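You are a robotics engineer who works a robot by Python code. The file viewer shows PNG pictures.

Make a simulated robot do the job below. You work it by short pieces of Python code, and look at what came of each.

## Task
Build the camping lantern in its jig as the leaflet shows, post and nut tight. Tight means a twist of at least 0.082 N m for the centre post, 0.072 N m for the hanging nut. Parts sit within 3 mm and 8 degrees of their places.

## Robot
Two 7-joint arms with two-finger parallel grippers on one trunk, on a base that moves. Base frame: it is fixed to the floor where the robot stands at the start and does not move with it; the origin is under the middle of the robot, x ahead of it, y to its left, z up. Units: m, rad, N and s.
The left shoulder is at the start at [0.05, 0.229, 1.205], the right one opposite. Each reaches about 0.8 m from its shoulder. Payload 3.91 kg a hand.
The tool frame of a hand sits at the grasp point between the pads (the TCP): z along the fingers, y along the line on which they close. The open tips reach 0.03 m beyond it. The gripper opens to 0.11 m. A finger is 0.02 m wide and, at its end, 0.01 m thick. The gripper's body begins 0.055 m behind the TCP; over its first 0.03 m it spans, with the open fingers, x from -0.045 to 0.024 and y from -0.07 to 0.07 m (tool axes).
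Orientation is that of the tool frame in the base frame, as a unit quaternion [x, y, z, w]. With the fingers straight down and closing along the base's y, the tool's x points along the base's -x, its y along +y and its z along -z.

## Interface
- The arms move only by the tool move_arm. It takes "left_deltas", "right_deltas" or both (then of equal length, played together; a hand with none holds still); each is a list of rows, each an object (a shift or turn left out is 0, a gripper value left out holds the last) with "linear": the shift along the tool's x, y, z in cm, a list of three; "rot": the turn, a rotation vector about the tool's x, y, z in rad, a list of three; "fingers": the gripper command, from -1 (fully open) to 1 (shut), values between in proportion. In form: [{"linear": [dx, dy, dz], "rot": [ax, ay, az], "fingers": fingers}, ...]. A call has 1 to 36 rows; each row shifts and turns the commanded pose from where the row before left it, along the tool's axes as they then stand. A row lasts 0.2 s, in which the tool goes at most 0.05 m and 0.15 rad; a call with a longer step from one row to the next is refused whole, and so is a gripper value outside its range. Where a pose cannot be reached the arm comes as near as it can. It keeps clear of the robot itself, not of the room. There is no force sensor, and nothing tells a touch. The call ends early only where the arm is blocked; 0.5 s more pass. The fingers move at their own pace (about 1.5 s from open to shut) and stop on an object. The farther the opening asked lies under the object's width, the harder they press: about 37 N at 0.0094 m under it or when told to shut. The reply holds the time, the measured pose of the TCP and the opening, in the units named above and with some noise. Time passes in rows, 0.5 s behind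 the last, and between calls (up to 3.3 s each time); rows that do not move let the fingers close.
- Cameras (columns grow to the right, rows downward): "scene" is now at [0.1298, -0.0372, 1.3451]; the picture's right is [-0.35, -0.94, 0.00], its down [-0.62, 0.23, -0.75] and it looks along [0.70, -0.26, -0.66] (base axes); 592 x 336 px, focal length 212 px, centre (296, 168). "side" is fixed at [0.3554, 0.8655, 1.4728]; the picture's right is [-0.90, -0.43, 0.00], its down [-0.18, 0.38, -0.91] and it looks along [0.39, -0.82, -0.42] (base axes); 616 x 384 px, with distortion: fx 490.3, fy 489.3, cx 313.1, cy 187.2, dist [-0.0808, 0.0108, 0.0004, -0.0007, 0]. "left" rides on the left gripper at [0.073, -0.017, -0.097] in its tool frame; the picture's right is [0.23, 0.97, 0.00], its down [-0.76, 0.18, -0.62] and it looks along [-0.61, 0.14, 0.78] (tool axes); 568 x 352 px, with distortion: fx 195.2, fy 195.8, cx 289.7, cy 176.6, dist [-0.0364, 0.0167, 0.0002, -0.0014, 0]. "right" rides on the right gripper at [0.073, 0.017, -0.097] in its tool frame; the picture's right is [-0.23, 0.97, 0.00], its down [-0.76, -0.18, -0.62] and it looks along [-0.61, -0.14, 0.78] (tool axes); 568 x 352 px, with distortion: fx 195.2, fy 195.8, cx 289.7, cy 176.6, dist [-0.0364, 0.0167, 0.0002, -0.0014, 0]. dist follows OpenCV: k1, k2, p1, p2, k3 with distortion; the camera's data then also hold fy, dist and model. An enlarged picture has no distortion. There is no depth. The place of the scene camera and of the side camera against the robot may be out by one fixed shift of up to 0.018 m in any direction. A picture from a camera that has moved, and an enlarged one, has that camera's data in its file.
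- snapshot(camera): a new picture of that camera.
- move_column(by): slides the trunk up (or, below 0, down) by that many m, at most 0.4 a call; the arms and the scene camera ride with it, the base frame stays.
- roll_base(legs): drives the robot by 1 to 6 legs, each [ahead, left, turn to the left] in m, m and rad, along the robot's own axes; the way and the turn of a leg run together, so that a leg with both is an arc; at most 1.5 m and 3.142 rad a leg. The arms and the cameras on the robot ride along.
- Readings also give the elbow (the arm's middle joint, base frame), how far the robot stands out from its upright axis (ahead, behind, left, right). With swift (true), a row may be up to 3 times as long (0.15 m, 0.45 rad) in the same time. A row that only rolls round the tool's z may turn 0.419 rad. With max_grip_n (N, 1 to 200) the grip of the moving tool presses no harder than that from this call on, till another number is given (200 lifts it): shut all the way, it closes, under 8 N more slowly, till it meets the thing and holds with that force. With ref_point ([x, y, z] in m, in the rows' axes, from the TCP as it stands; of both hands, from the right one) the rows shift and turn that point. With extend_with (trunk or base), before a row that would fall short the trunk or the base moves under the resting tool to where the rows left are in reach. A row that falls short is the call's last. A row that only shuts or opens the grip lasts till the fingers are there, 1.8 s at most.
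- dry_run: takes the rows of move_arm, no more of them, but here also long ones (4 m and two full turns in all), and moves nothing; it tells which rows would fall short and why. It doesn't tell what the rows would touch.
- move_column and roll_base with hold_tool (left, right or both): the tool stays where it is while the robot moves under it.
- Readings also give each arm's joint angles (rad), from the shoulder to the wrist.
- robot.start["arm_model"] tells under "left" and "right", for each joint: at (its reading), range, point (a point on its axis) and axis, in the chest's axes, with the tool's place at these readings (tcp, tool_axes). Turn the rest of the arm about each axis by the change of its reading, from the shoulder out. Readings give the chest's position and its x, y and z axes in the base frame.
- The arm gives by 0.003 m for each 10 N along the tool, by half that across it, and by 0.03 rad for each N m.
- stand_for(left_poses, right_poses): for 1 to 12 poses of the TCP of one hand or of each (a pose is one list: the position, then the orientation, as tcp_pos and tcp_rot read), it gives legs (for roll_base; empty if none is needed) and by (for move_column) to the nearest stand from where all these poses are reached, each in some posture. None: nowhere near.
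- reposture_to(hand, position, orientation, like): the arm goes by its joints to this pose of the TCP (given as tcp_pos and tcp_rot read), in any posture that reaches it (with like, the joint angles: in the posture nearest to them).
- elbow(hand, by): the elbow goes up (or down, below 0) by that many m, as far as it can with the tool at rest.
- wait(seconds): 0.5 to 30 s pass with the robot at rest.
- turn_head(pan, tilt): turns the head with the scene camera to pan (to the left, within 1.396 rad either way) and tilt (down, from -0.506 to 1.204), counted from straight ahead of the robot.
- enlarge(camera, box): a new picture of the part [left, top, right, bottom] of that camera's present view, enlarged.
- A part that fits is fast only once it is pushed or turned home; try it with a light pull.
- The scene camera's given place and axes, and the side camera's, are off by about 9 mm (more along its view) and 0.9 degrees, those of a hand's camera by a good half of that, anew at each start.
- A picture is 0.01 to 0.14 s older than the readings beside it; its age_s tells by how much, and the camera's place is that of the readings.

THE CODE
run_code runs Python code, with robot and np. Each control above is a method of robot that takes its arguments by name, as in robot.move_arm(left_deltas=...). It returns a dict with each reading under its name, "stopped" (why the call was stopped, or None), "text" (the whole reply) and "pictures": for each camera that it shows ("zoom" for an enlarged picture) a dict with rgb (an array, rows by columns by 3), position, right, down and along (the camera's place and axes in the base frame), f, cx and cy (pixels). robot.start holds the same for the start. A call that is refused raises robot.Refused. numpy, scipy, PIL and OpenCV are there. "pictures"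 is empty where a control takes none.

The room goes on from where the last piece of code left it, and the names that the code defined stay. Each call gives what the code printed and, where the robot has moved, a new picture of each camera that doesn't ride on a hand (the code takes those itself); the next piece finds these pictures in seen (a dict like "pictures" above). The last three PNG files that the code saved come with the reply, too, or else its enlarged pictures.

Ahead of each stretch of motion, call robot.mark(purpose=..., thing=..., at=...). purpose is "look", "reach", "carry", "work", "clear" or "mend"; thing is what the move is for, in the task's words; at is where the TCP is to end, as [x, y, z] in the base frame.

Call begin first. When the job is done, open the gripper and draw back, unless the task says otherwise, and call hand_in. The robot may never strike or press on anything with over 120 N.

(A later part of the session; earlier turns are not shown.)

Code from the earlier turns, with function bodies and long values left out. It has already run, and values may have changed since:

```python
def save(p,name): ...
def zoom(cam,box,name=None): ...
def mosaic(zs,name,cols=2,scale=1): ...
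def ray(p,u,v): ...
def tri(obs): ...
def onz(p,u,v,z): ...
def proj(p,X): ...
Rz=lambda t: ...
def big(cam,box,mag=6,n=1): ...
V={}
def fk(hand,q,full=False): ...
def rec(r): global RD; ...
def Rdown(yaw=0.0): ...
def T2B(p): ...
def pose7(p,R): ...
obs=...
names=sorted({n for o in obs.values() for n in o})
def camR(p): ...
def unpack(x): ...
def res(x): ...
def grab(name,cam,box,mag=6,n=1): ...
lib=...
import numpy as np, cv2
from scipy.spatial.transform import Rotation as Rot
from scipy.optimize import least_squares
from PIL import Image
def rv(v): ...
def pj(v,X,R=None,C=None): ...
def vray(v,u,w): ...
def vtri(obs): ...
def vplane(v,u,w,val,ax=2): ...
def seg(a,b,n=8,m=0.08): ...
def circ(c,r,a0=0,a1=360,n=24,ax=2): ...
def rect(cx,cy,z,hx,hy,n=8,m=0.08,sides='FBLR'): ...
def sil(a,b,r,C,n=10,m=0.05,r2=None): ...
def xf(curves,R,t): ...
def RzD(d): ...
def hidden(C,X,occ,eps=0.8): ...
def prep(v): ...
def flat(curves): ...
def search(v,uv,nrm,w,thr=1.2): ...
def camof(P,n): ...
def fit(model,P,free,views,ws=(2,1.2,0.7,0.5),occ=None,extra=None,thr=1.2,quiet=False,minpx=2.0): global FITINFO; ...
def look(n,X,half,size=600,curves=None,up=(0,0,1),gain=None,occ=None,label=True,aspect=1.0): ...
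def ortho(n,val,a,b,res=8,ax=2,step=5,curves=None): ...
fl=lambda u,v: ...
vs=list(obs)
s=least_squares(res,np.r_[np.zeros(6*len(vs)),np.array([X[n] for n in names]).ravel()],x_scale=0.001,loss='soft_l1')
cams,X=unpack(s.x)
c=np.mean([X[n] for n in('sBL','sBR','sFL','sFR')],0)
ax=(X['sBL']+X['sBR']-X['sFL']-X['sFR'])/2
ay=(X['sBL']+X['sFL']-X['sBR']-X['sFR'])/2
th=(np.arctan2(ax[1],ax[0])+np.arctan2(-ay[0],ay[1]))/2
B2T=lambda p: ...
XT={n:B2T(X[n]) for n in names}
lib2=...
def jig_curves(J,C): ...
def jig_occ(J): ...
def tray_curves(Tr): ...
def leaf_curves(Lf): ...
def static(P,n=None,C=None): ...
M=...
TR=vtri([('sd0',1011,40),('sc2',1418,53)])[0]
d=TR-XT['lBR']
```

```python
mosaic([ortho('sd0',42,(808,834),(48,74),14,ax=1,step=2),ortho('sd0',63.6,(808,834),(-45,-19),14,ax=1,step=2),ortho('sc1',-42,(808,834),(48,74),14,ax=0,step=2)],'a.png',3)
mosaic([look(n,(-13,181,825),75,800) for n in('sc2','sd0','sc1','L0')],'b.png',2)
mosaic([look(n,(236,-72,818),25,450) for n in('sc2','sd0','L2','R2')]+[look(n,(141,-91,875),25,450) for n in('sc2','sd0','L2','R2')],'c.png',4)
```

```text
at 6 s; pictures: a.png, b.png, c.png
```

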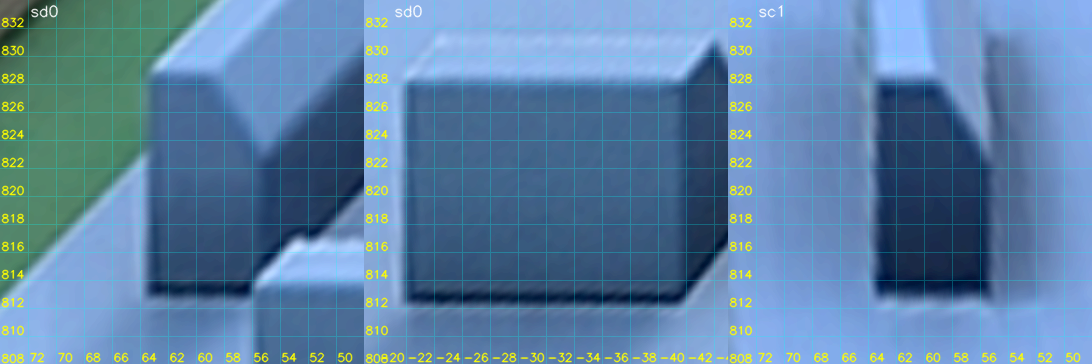

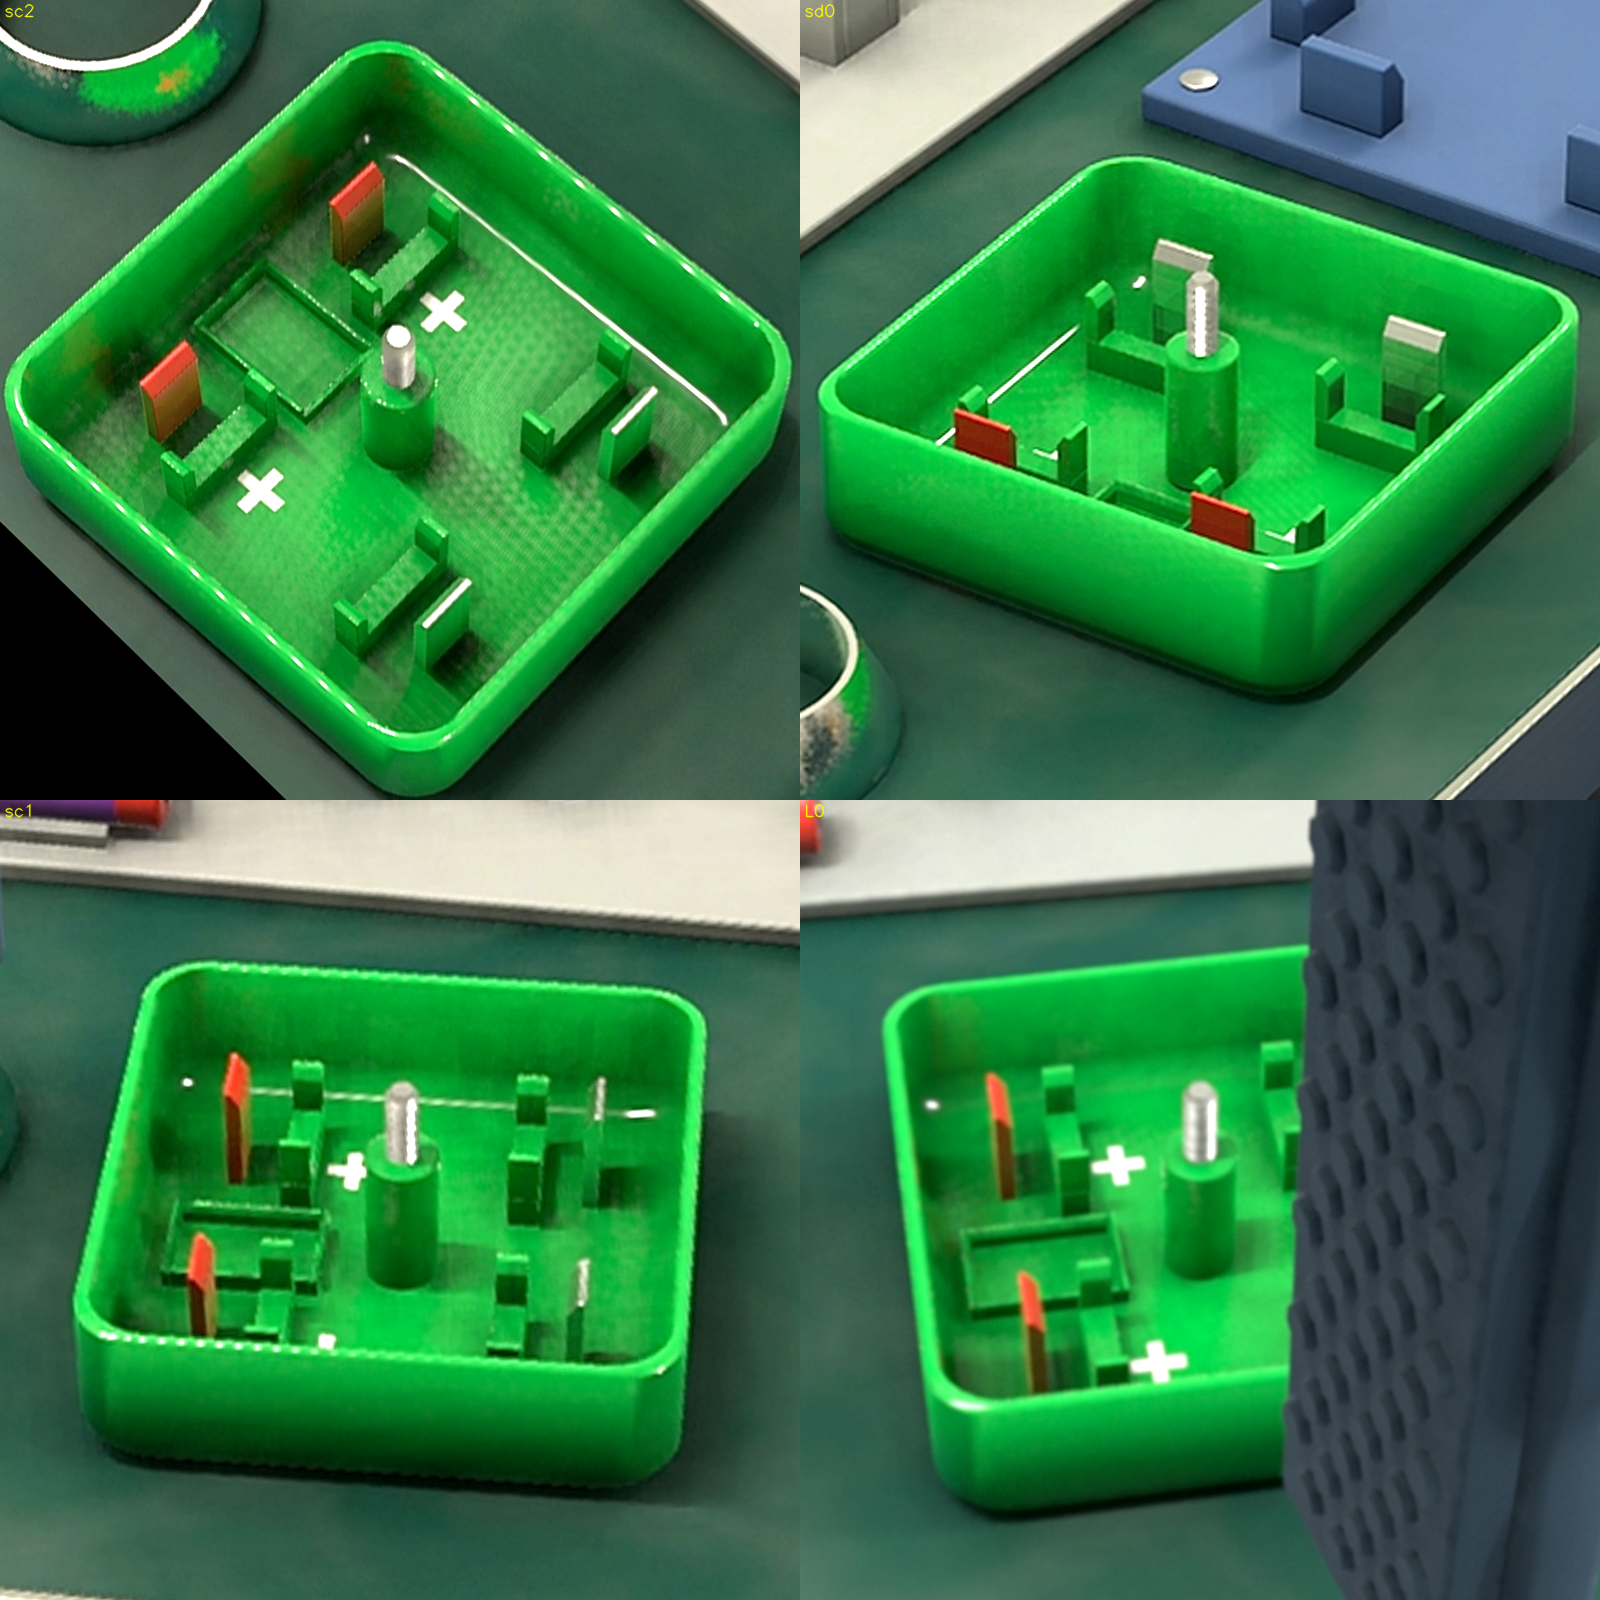

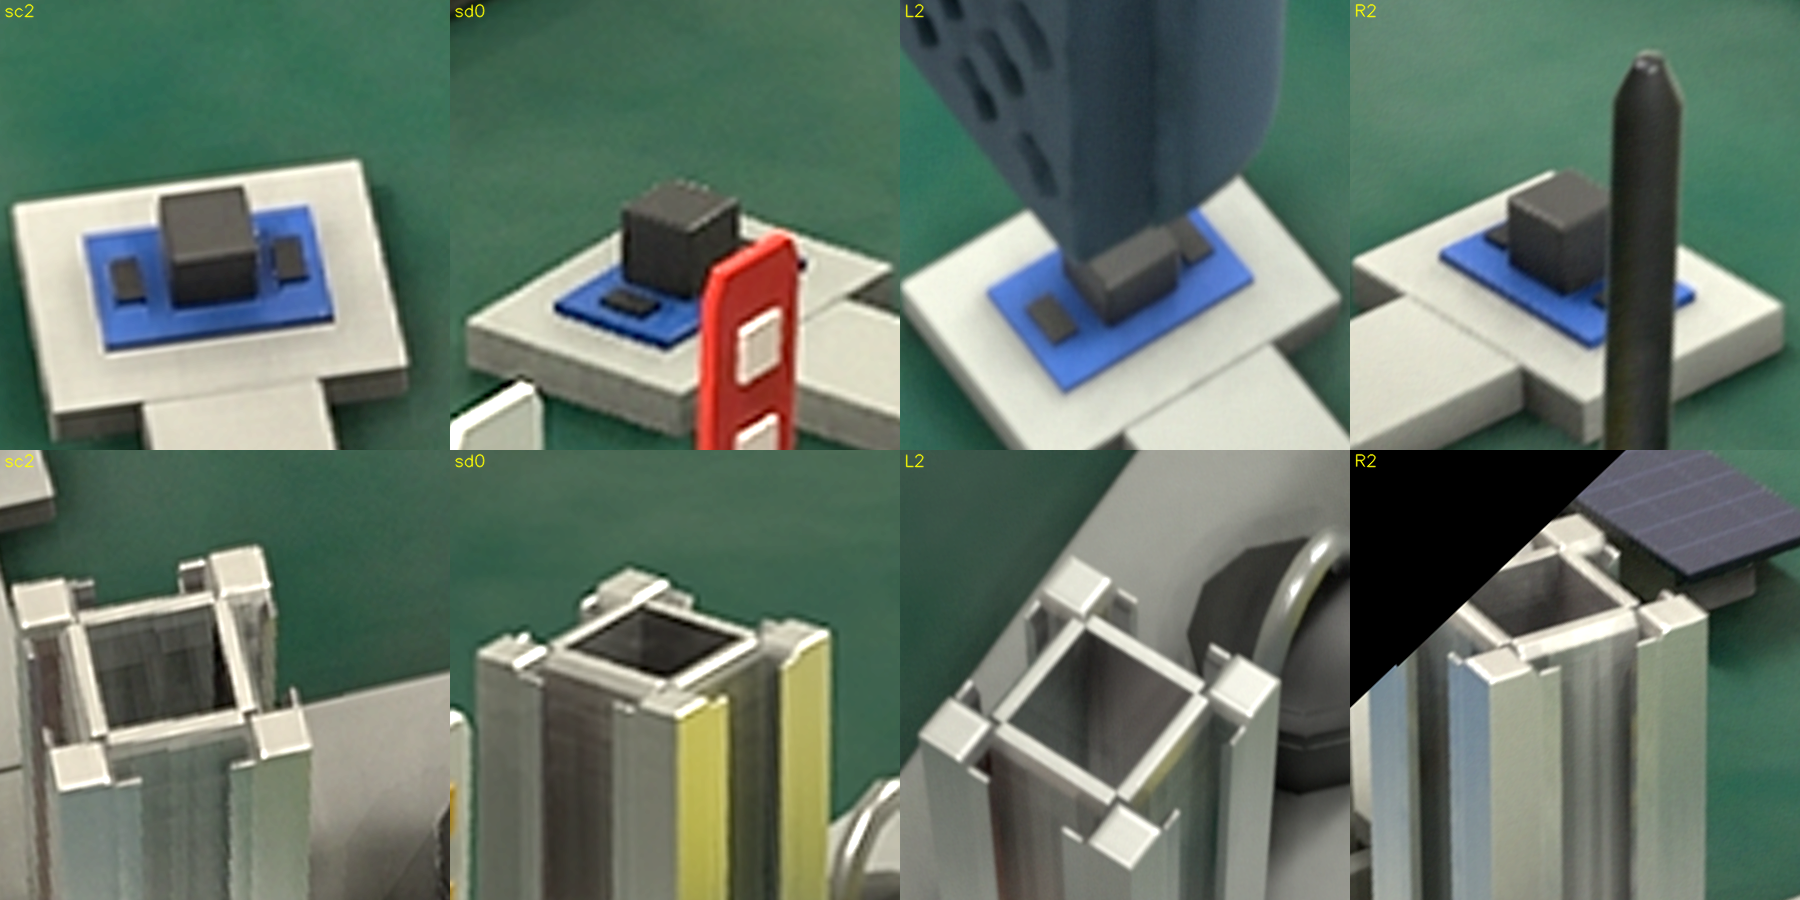

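```python
lib2+=r'''
def grip_occ(Rt,pt,w,m=1.5):
    o=[('box',Rt,pt+Rt@[-10,0,-90],(36+m,72+m,35+m))]
    for s in(1,-1):
        o+=[('box',Rt,pt+Rt@[0,s*(w/2+5),15],(10+m,5+m,15+m)),('box',Rt,pt+Rt@[0,s*(w/2+8),-25],(12+m,8+m,32+m)),('box',Rt,pt+Rt@[0,s*(w/2+8),-55],(16+m,10+m,12+m))]
    return o
def tool_of(n):
    v=V[n];Rm,tm=MNT[v['cam']];Rt=v['R']@Rm.T;return Rt,v['C']-Rt@tm
def set_occ(n):
    v=V[n]
    if v['cam'] in MNT: v['occ']=grip_occ(*tool_of(n),v['rd'][v['cam']+'_width']*1000)
'''
open('vlib2.py','w').write(lib2);exec(lib2)
MNT={}
for h,ns in(('left',('L0','L2')),('right',('R0','R2'))):
    for n in ns:
        rd=V[n]['rd'];Rt=Rot.from_quat(rd[h+'_tcp_rot']).as_matrix();print(n,Rt.T@(V[n]['position']-rd[h+'_tcp_pos'])*1000,(Rt.T@camR(V[n])).T.ravel())
    MNT[h]=(Rt.T@camR(V[n]),Rt.T@(V[n]['position']-rd[h+'_tcp_pos'])*1000)
for n in('L0','L2','R0','R2'): set_occ(n)
M['jig']=np.array([812.5,73.7,65.7,55.7,63.7,22,42,16,3.3,6,3.9,0.2]);M['tray'][1]=180;M['edge']=np.array([-102.,805])
allv=['sc0','sc1','sc2','sd0','L0','L2','R0','R2']
M=fit(static,M,{'cam_sc0':[3,3,3,3,3,3],'cam_R2':[3,3,3,3,3,3]},['sc0','R2'],ws=(5,4,3,2,1),occ=jig_occ(M['jig']))
M=fit(static,M,{'edge':3,'tray':1,'leaf':[2,2,2,1,1,2,2]},allv,ws=(4,3,2,1),occ=jig_occ(M['jig']))
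print(M)
mosaic([look(n,(20,0,815),hw,600,static(M),occ=jig_occ(M['jig']),aspect=.75) for n,hw in(('sc0',150),('sc2',150),('sd0',150))]+[look('R2',(100,-300,815),300,600,static(M),aspect=.75),look('R0',(0,-300,815),300,600,static(M),aspect=.75),look('L2',(240,0,815),400,600,static(M),aspect=.75)],'a.png',3)
```

```text
L0 [ 70.6335 -16.6588 -95.9   ] [ 0.2265  0.974   0.0008 -0.7614  0.1776 -0.6235 -0.6074  0.1406  0.7818]
L2 [ 71.4798 -17.6636 -96.7   ] [ 0.2291  0.9734 -0.001  -0.7614  0.1786 -0.6232 -0.6065  0.1436  0.782 ]
R0 [ 73.7579  17.2474 -96.0526] [-0.2301  0.9732  0.     -0.7601 -0.1797 -0.6244 -0.6077 -0.1437  0.7811]
R2 [ 74.7504  16.823  -98.5537] [-0.2263  0.9741 -0.0015 -0.7623 -0.1781 -0.6223 -0.6064 -0.1396  0.7828]
sc0 n=565/569 med=0.30mm  R2 n=72/77 med=0.09mm
sc0 n=565/569 med=0.33mm  sc1 n=515/529 med=0.25mm  sc2 n=494/526 med=0.19mm  sd0 n=517/543 med=0.17mm  L0 n=223/248 med=0.44mm  L2 n=233/275 med=0.32mm  R0 n=21/21 med=0.34mm  R2 n=66/76 med=0.22mm
{'jig': array([812.5,  73.7,  65.7,  55.7,  63.7,  22. ,  42. ,  16. ,   3.3,   6. ,   3.9,   0.2]), 'tray': array([  98.9065,  178.4377, -332.916 ,  333.5405,  810.6977]), 'leaf': array([311.7275, 130.3679, 811.2571,  -1.9657,  29.9822, 417.4897, 298.5562]), 'edge': array([-101.9648,  804.6871])}
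at 6 s; pictures: a.png
```

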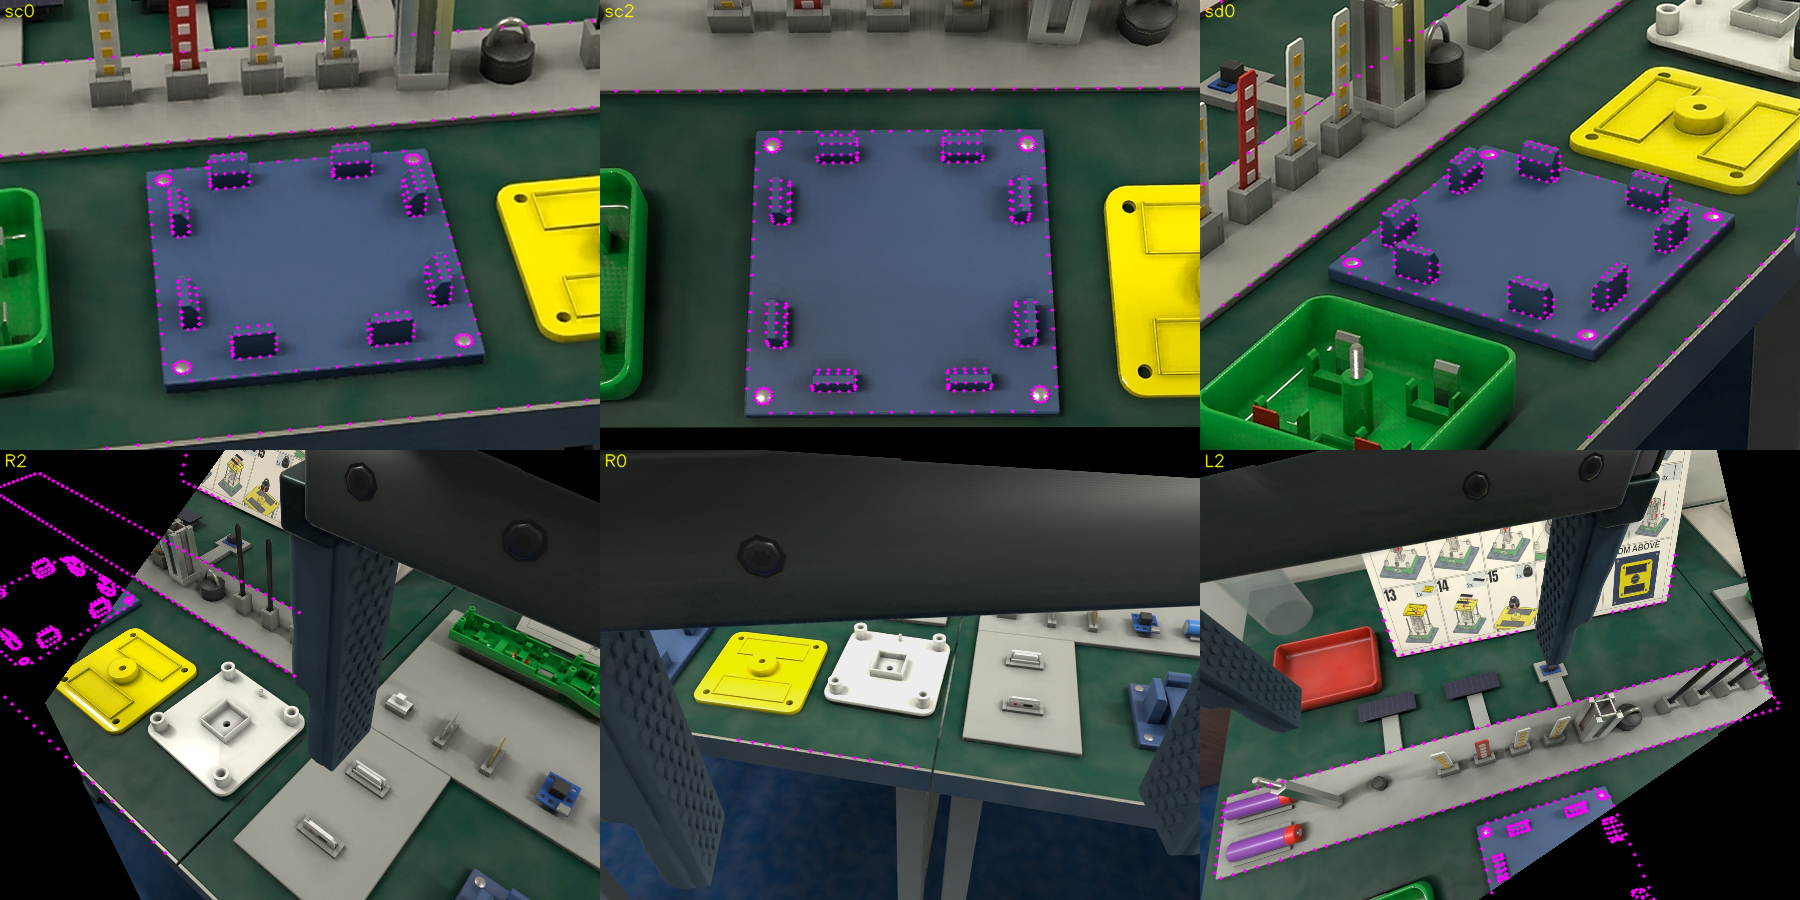

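```python
M=fit(static,M,{**{'cam_'+n:[3,3,3,2,2,2] for n in allv if n not in('R0','R2')},'edge':3,'tray':1,'leaf':[2,2,2,1,1,2,2],'jig':[0,.5,0,.5,.5,.5,.5,.5,.5,.5,.5,.5]},[n for n in allv if n not in('R0','R2')],ws=(1.5,1,.7,.5),occ=jig_occ(M['jig']))
print(M,FITINFO['cam'])
mosaic([ortho('sc2',807.5,(-75,48),(120,243),7),ortho('sc2',835,(-75,48),(120,243),7)],'a.png')
mosaic([ortho('sc2',815,(-52,70),(-348,-226),7),ortho('sc2',810,(-72,50),(-220,-98),7)],'b.png')
mosaic([ortho('sd0',181,(800,860),(-80,50),6,ax=1),ortho('sc1',-13,(800,860),(115,245),6,ax=0)],'c.png')
```

```text
sc0 n=564/568 med=0.11mm  sc1 n=512/524 med=0.08mm  sc2 n=512/526 med=0.10mm  sd0 n=527/544 med=0.10mm  L0 n=229/229 med=0.12mm  L2 n=259/263 med=0.05mm
{'jig': array([812.5   ,  74.5742,  65.7   ,  55.3435,  63.5441,  22.0335,  41.6144,  15.9181,   4.2749,   5.7164,   3.8209,   0.8581]), 'tray': array([  99.39  ,  178.9729, -333.1386,  333.3464,  810.0118]), 'leaf': array([311.6562, 130.3054, 810.4321,  -1.8448,  30.0209, 417.7763, 298.5724]), 'edge': array([-101.6023,  804.3185])} {'cam_sc0': array([ 1.1165,  2.7388,  1.2444, -0.1002, -1.1616,  3.1827]), 'cam_sc1': array([-1.2193,  2.5742, -0.8962,  1.3511,  1.1935,  1.4441]), 'cam_sc2': array([-0.9699,  1.0971, -0.0594,  1.0149,  0.6004, -0.3635]), 'cam_sd0': array([ 0.885 ,  2.1594,  0.9346,  0.7251, -1.6287,  1.8536]), 'cam_L0': array([-2.5056,  6.0929,  1.8617,  2.0431, -0.2533,  0.4304]), 'cam_L2': array([ 3.2182, -5.2801, -0.042 , -1.4617, -1.2697, -0.0905])}
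at 6 s; pictures: a.png, b.png, c.png
```

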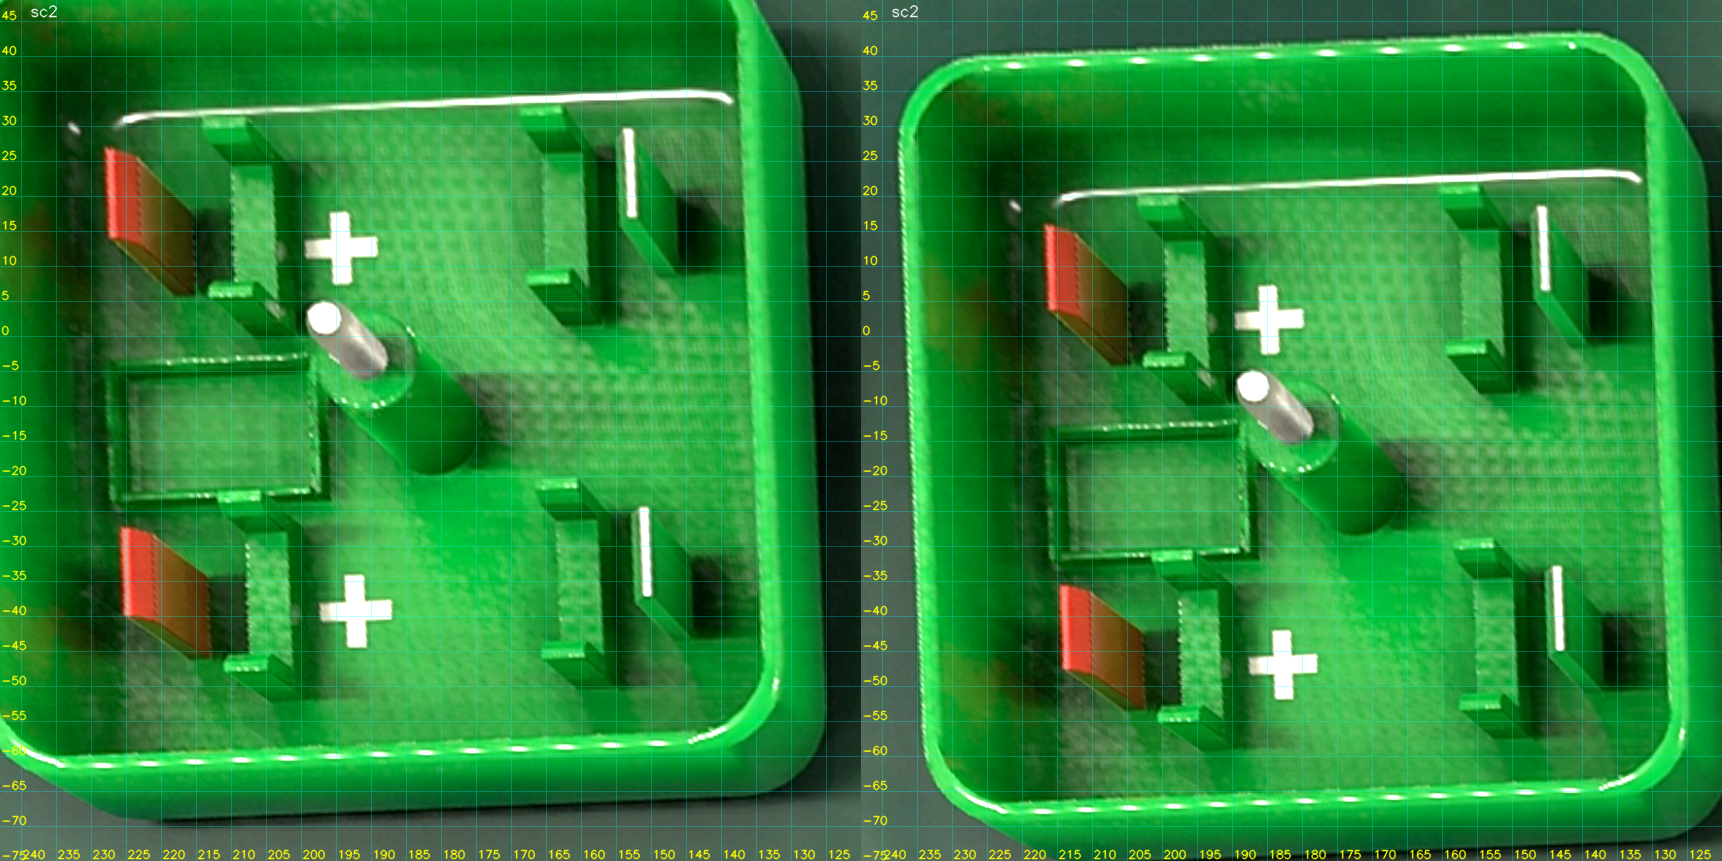

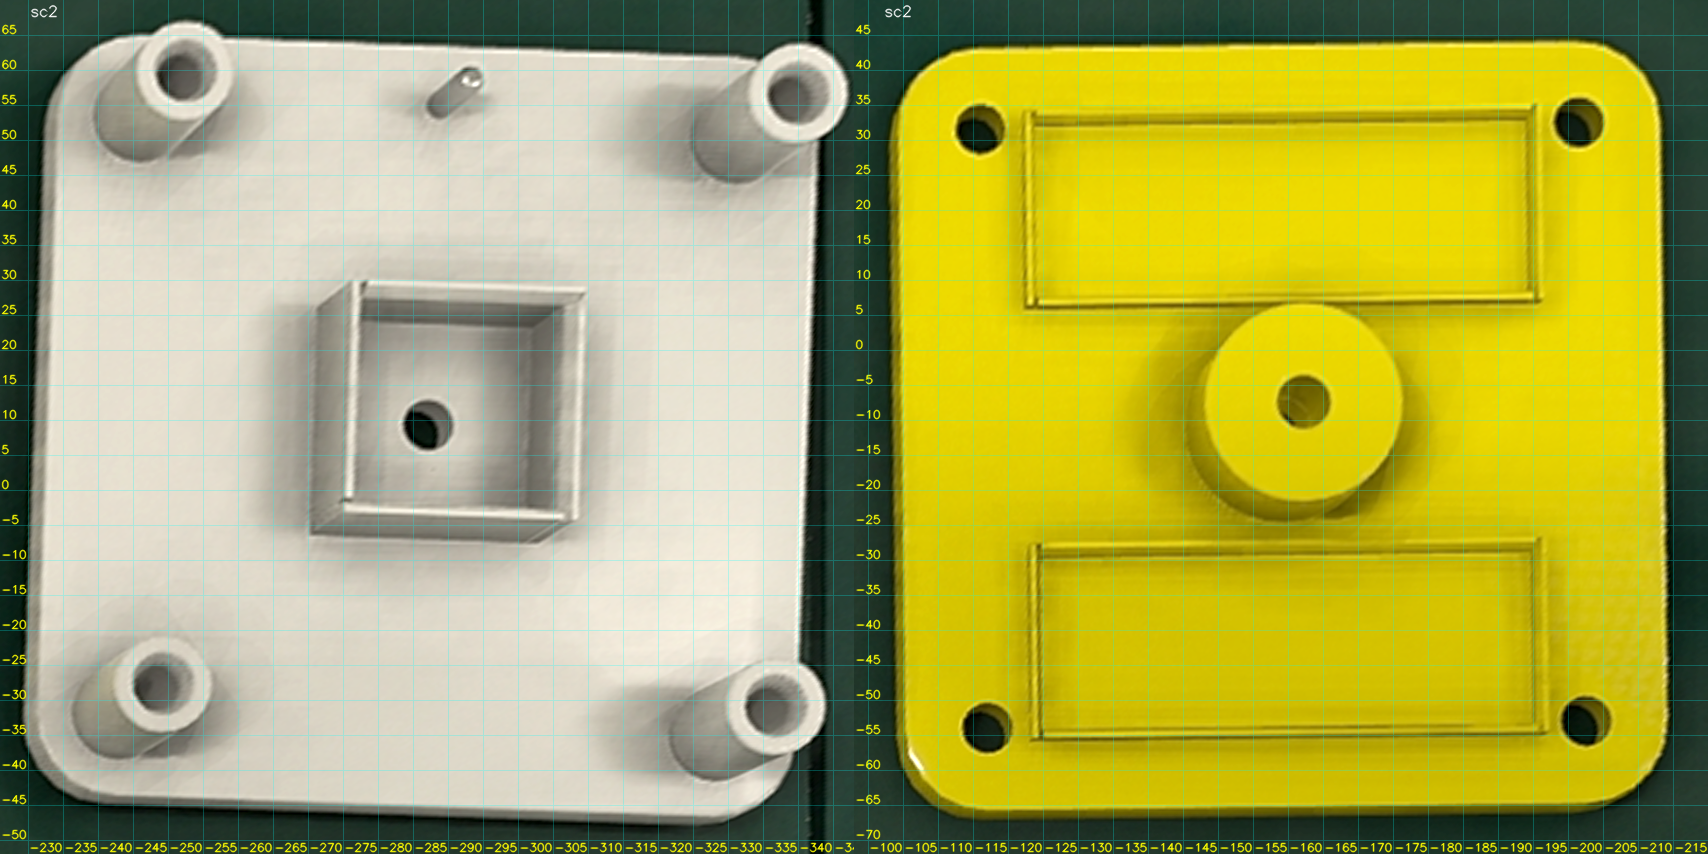

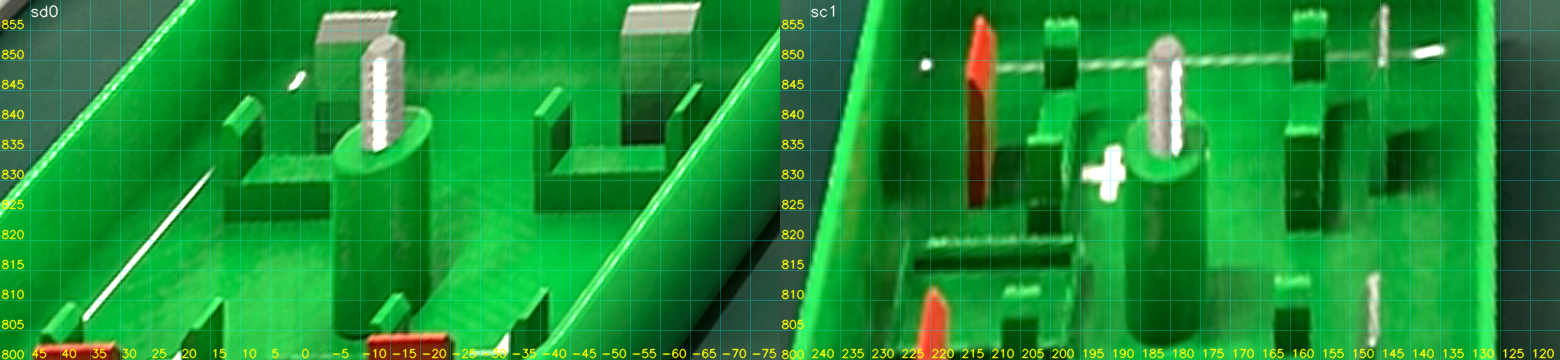

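```python
mosaic([ortho('sc1',139,(805,945),(150,325),5,ax=0),ortho('sc1',139,(805,945),(-165,110),5,ax=0)[:, :875],ortho('sc1',139,(805,945),(-240,-65),5,ax=0),ortho('sd0',213,(805,945),(50,225),5,ax=1)],'a.png')
mosaic([ortho('L2',819.5,(100,185),(240,330),7),ortho('L2',875,(115,165),(-116,-66),12,step=2)[:595],ortho('sc2',821,(200,270),(-5,185),3.3)],'b.png',3)
mosaic([look('sd0',(25,288,815),45,600,aspect=.7),look('sc2',(25,288,815),45,600,aspect=.7),look('L0',(25,288,815),45,600,aspect=.7),look('sd0',(437,284,860),80,600,aspect=.7),look('sd0',(139,-137,825),35,600,aspect=.7),look('R2',(139,-137,825),35,600,aspect=.7),look('L2',(139,-208,825),45,600,aspect=.7),look('L2',(139,65,850),45,600,aspect=.7),look('sd0',(232,145,815),45,600,aspect=.7)],'c.png',3)
```

```text
at 6 s; pictures: a.png, b.png, c.png
```

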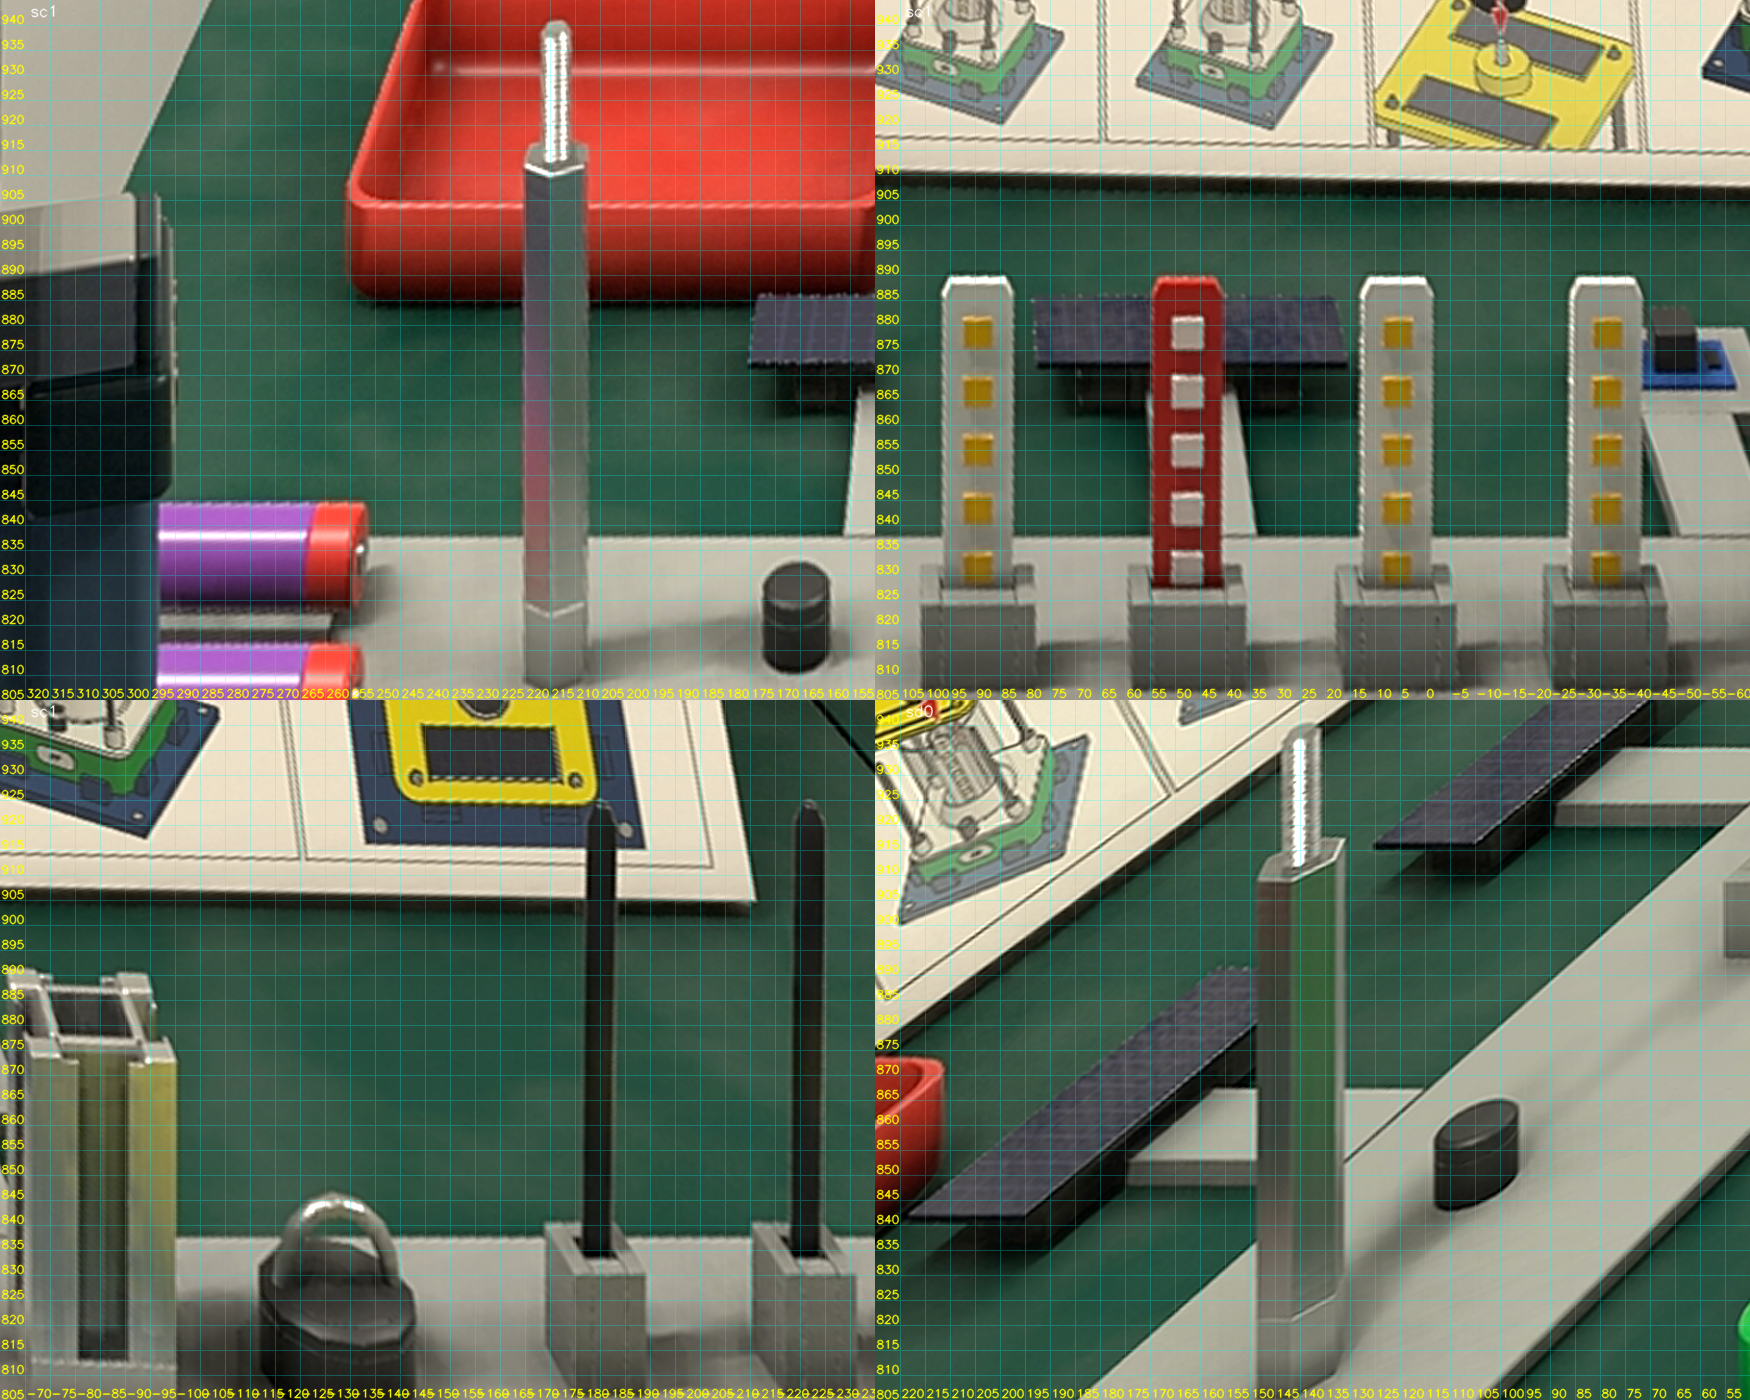

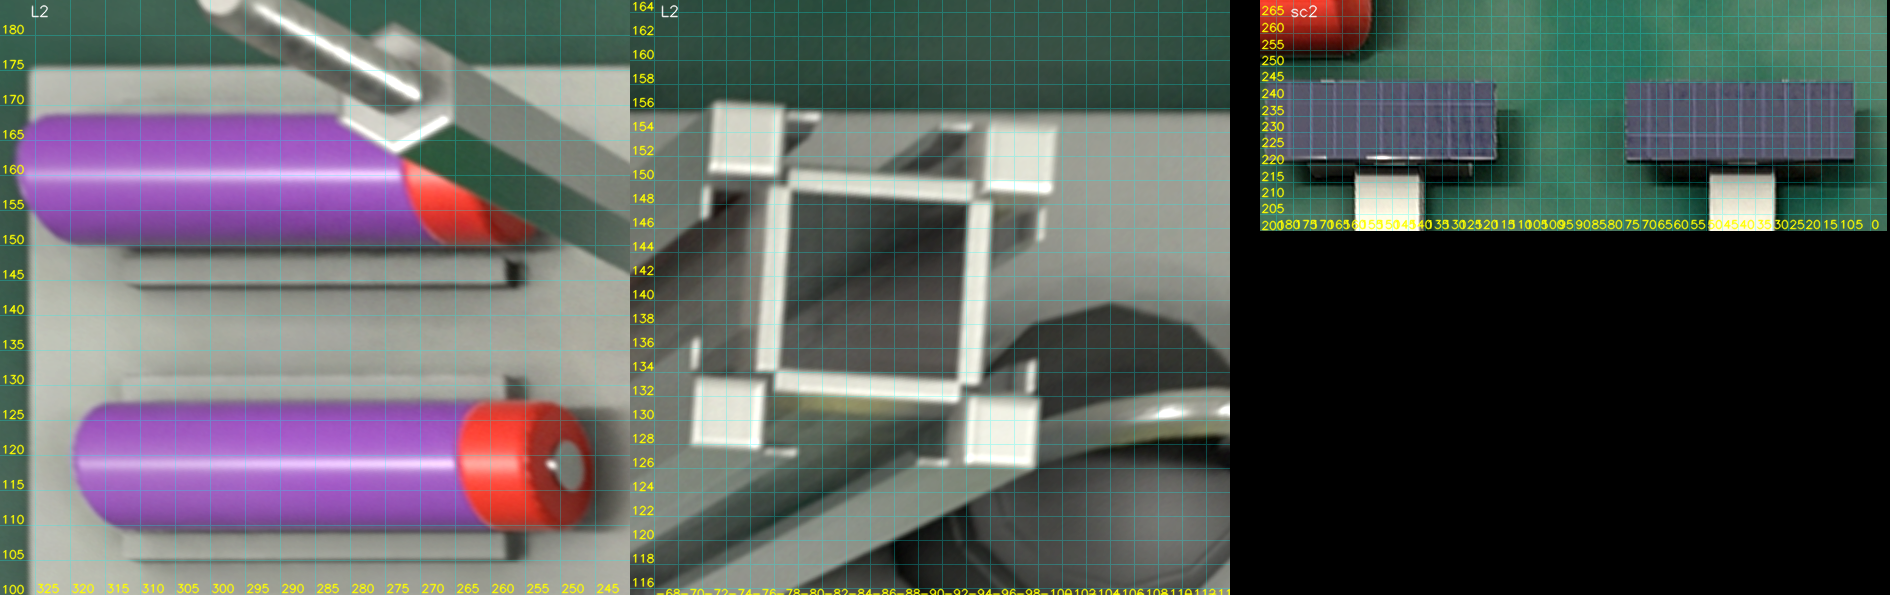

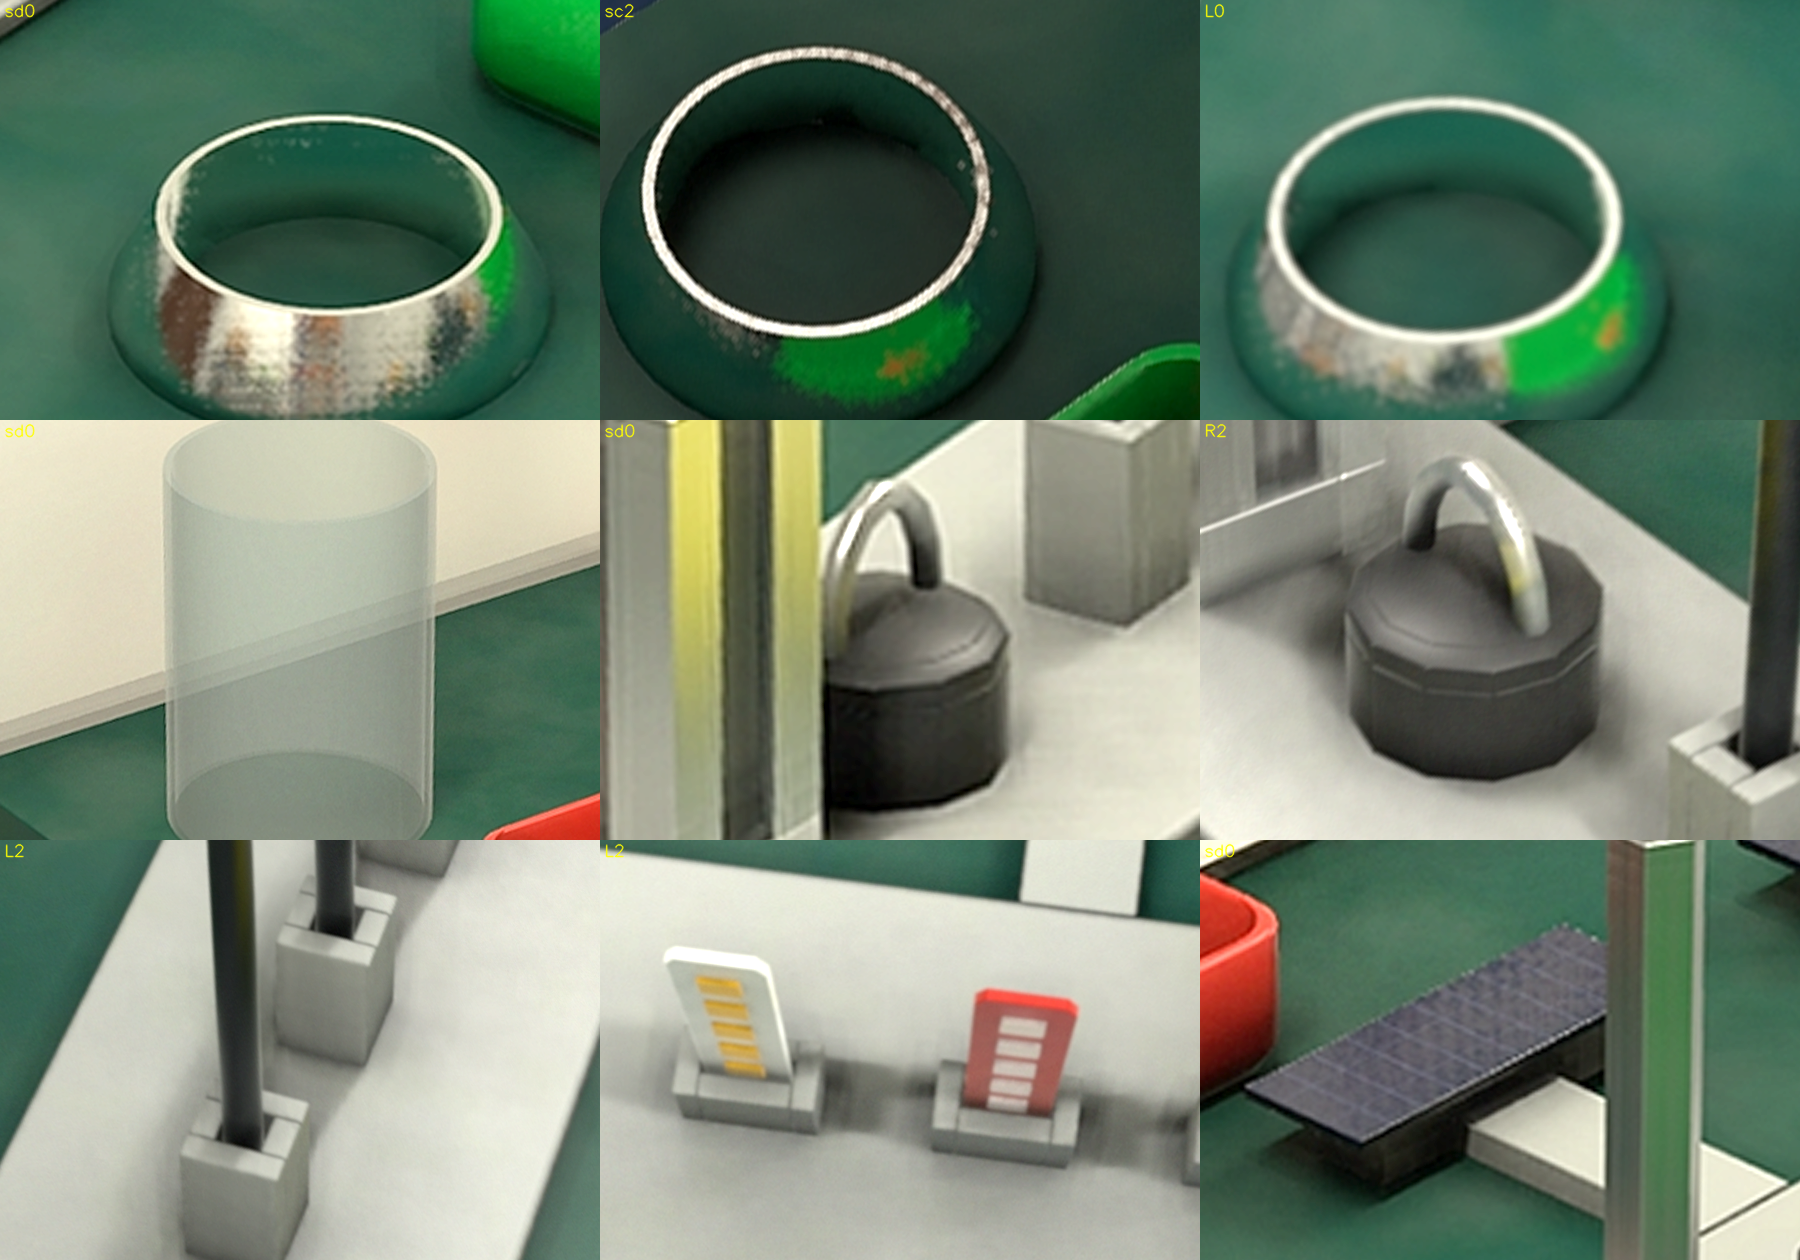

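```python
Rt,pt=tool_of('L2');print(pt,Rot.from_matrix(Rt@Rdown(0).T).as_rotvec(),B2T(RD['left_tcp_pos']))
grab('sd2b','side',[290,80,392,175]);V['sd2b'].update(R=V['sd0']['R'],C=V['sd0']['C'],same='sd0')
x0,y0,z0=pt
mosaic([ortho('sc2',x0-10,(z0-45,z0+75),(y0-95,y0-35),8,ax=0),ortho('sc2',x0-10,(z0-45,z0+75),(y0+35,y0+95),8,ax=0),ortho('sd2b',y0+65,(z0-45,z0+75),(x0-30,x0+30),8,ax=1)],'a.png',3)
mosaic([ortho('L2',y0-55,(z0-45,z0+45),(x0-25,x0+25),9,ax=1),ortho('L2',y0+55,(z0-45,z0+45),(x0-25,x0+25),9,ax=1),ortho('L2',x0-10,(z0-45,z0+45),(y0-85,y0-35),9,ax=0),ortho('L2',x0-10,(z0-45,z0+45),(y0+35,y0+85),9,ax=0)],'b.png',4)
```

```text
[ 120.8292   71.0423 1071.1359] [0.004  0.01   0.0029] [ 124.2511   72.7146 1072.7   ]
at 6 s; pictures: a.png, b.png
```

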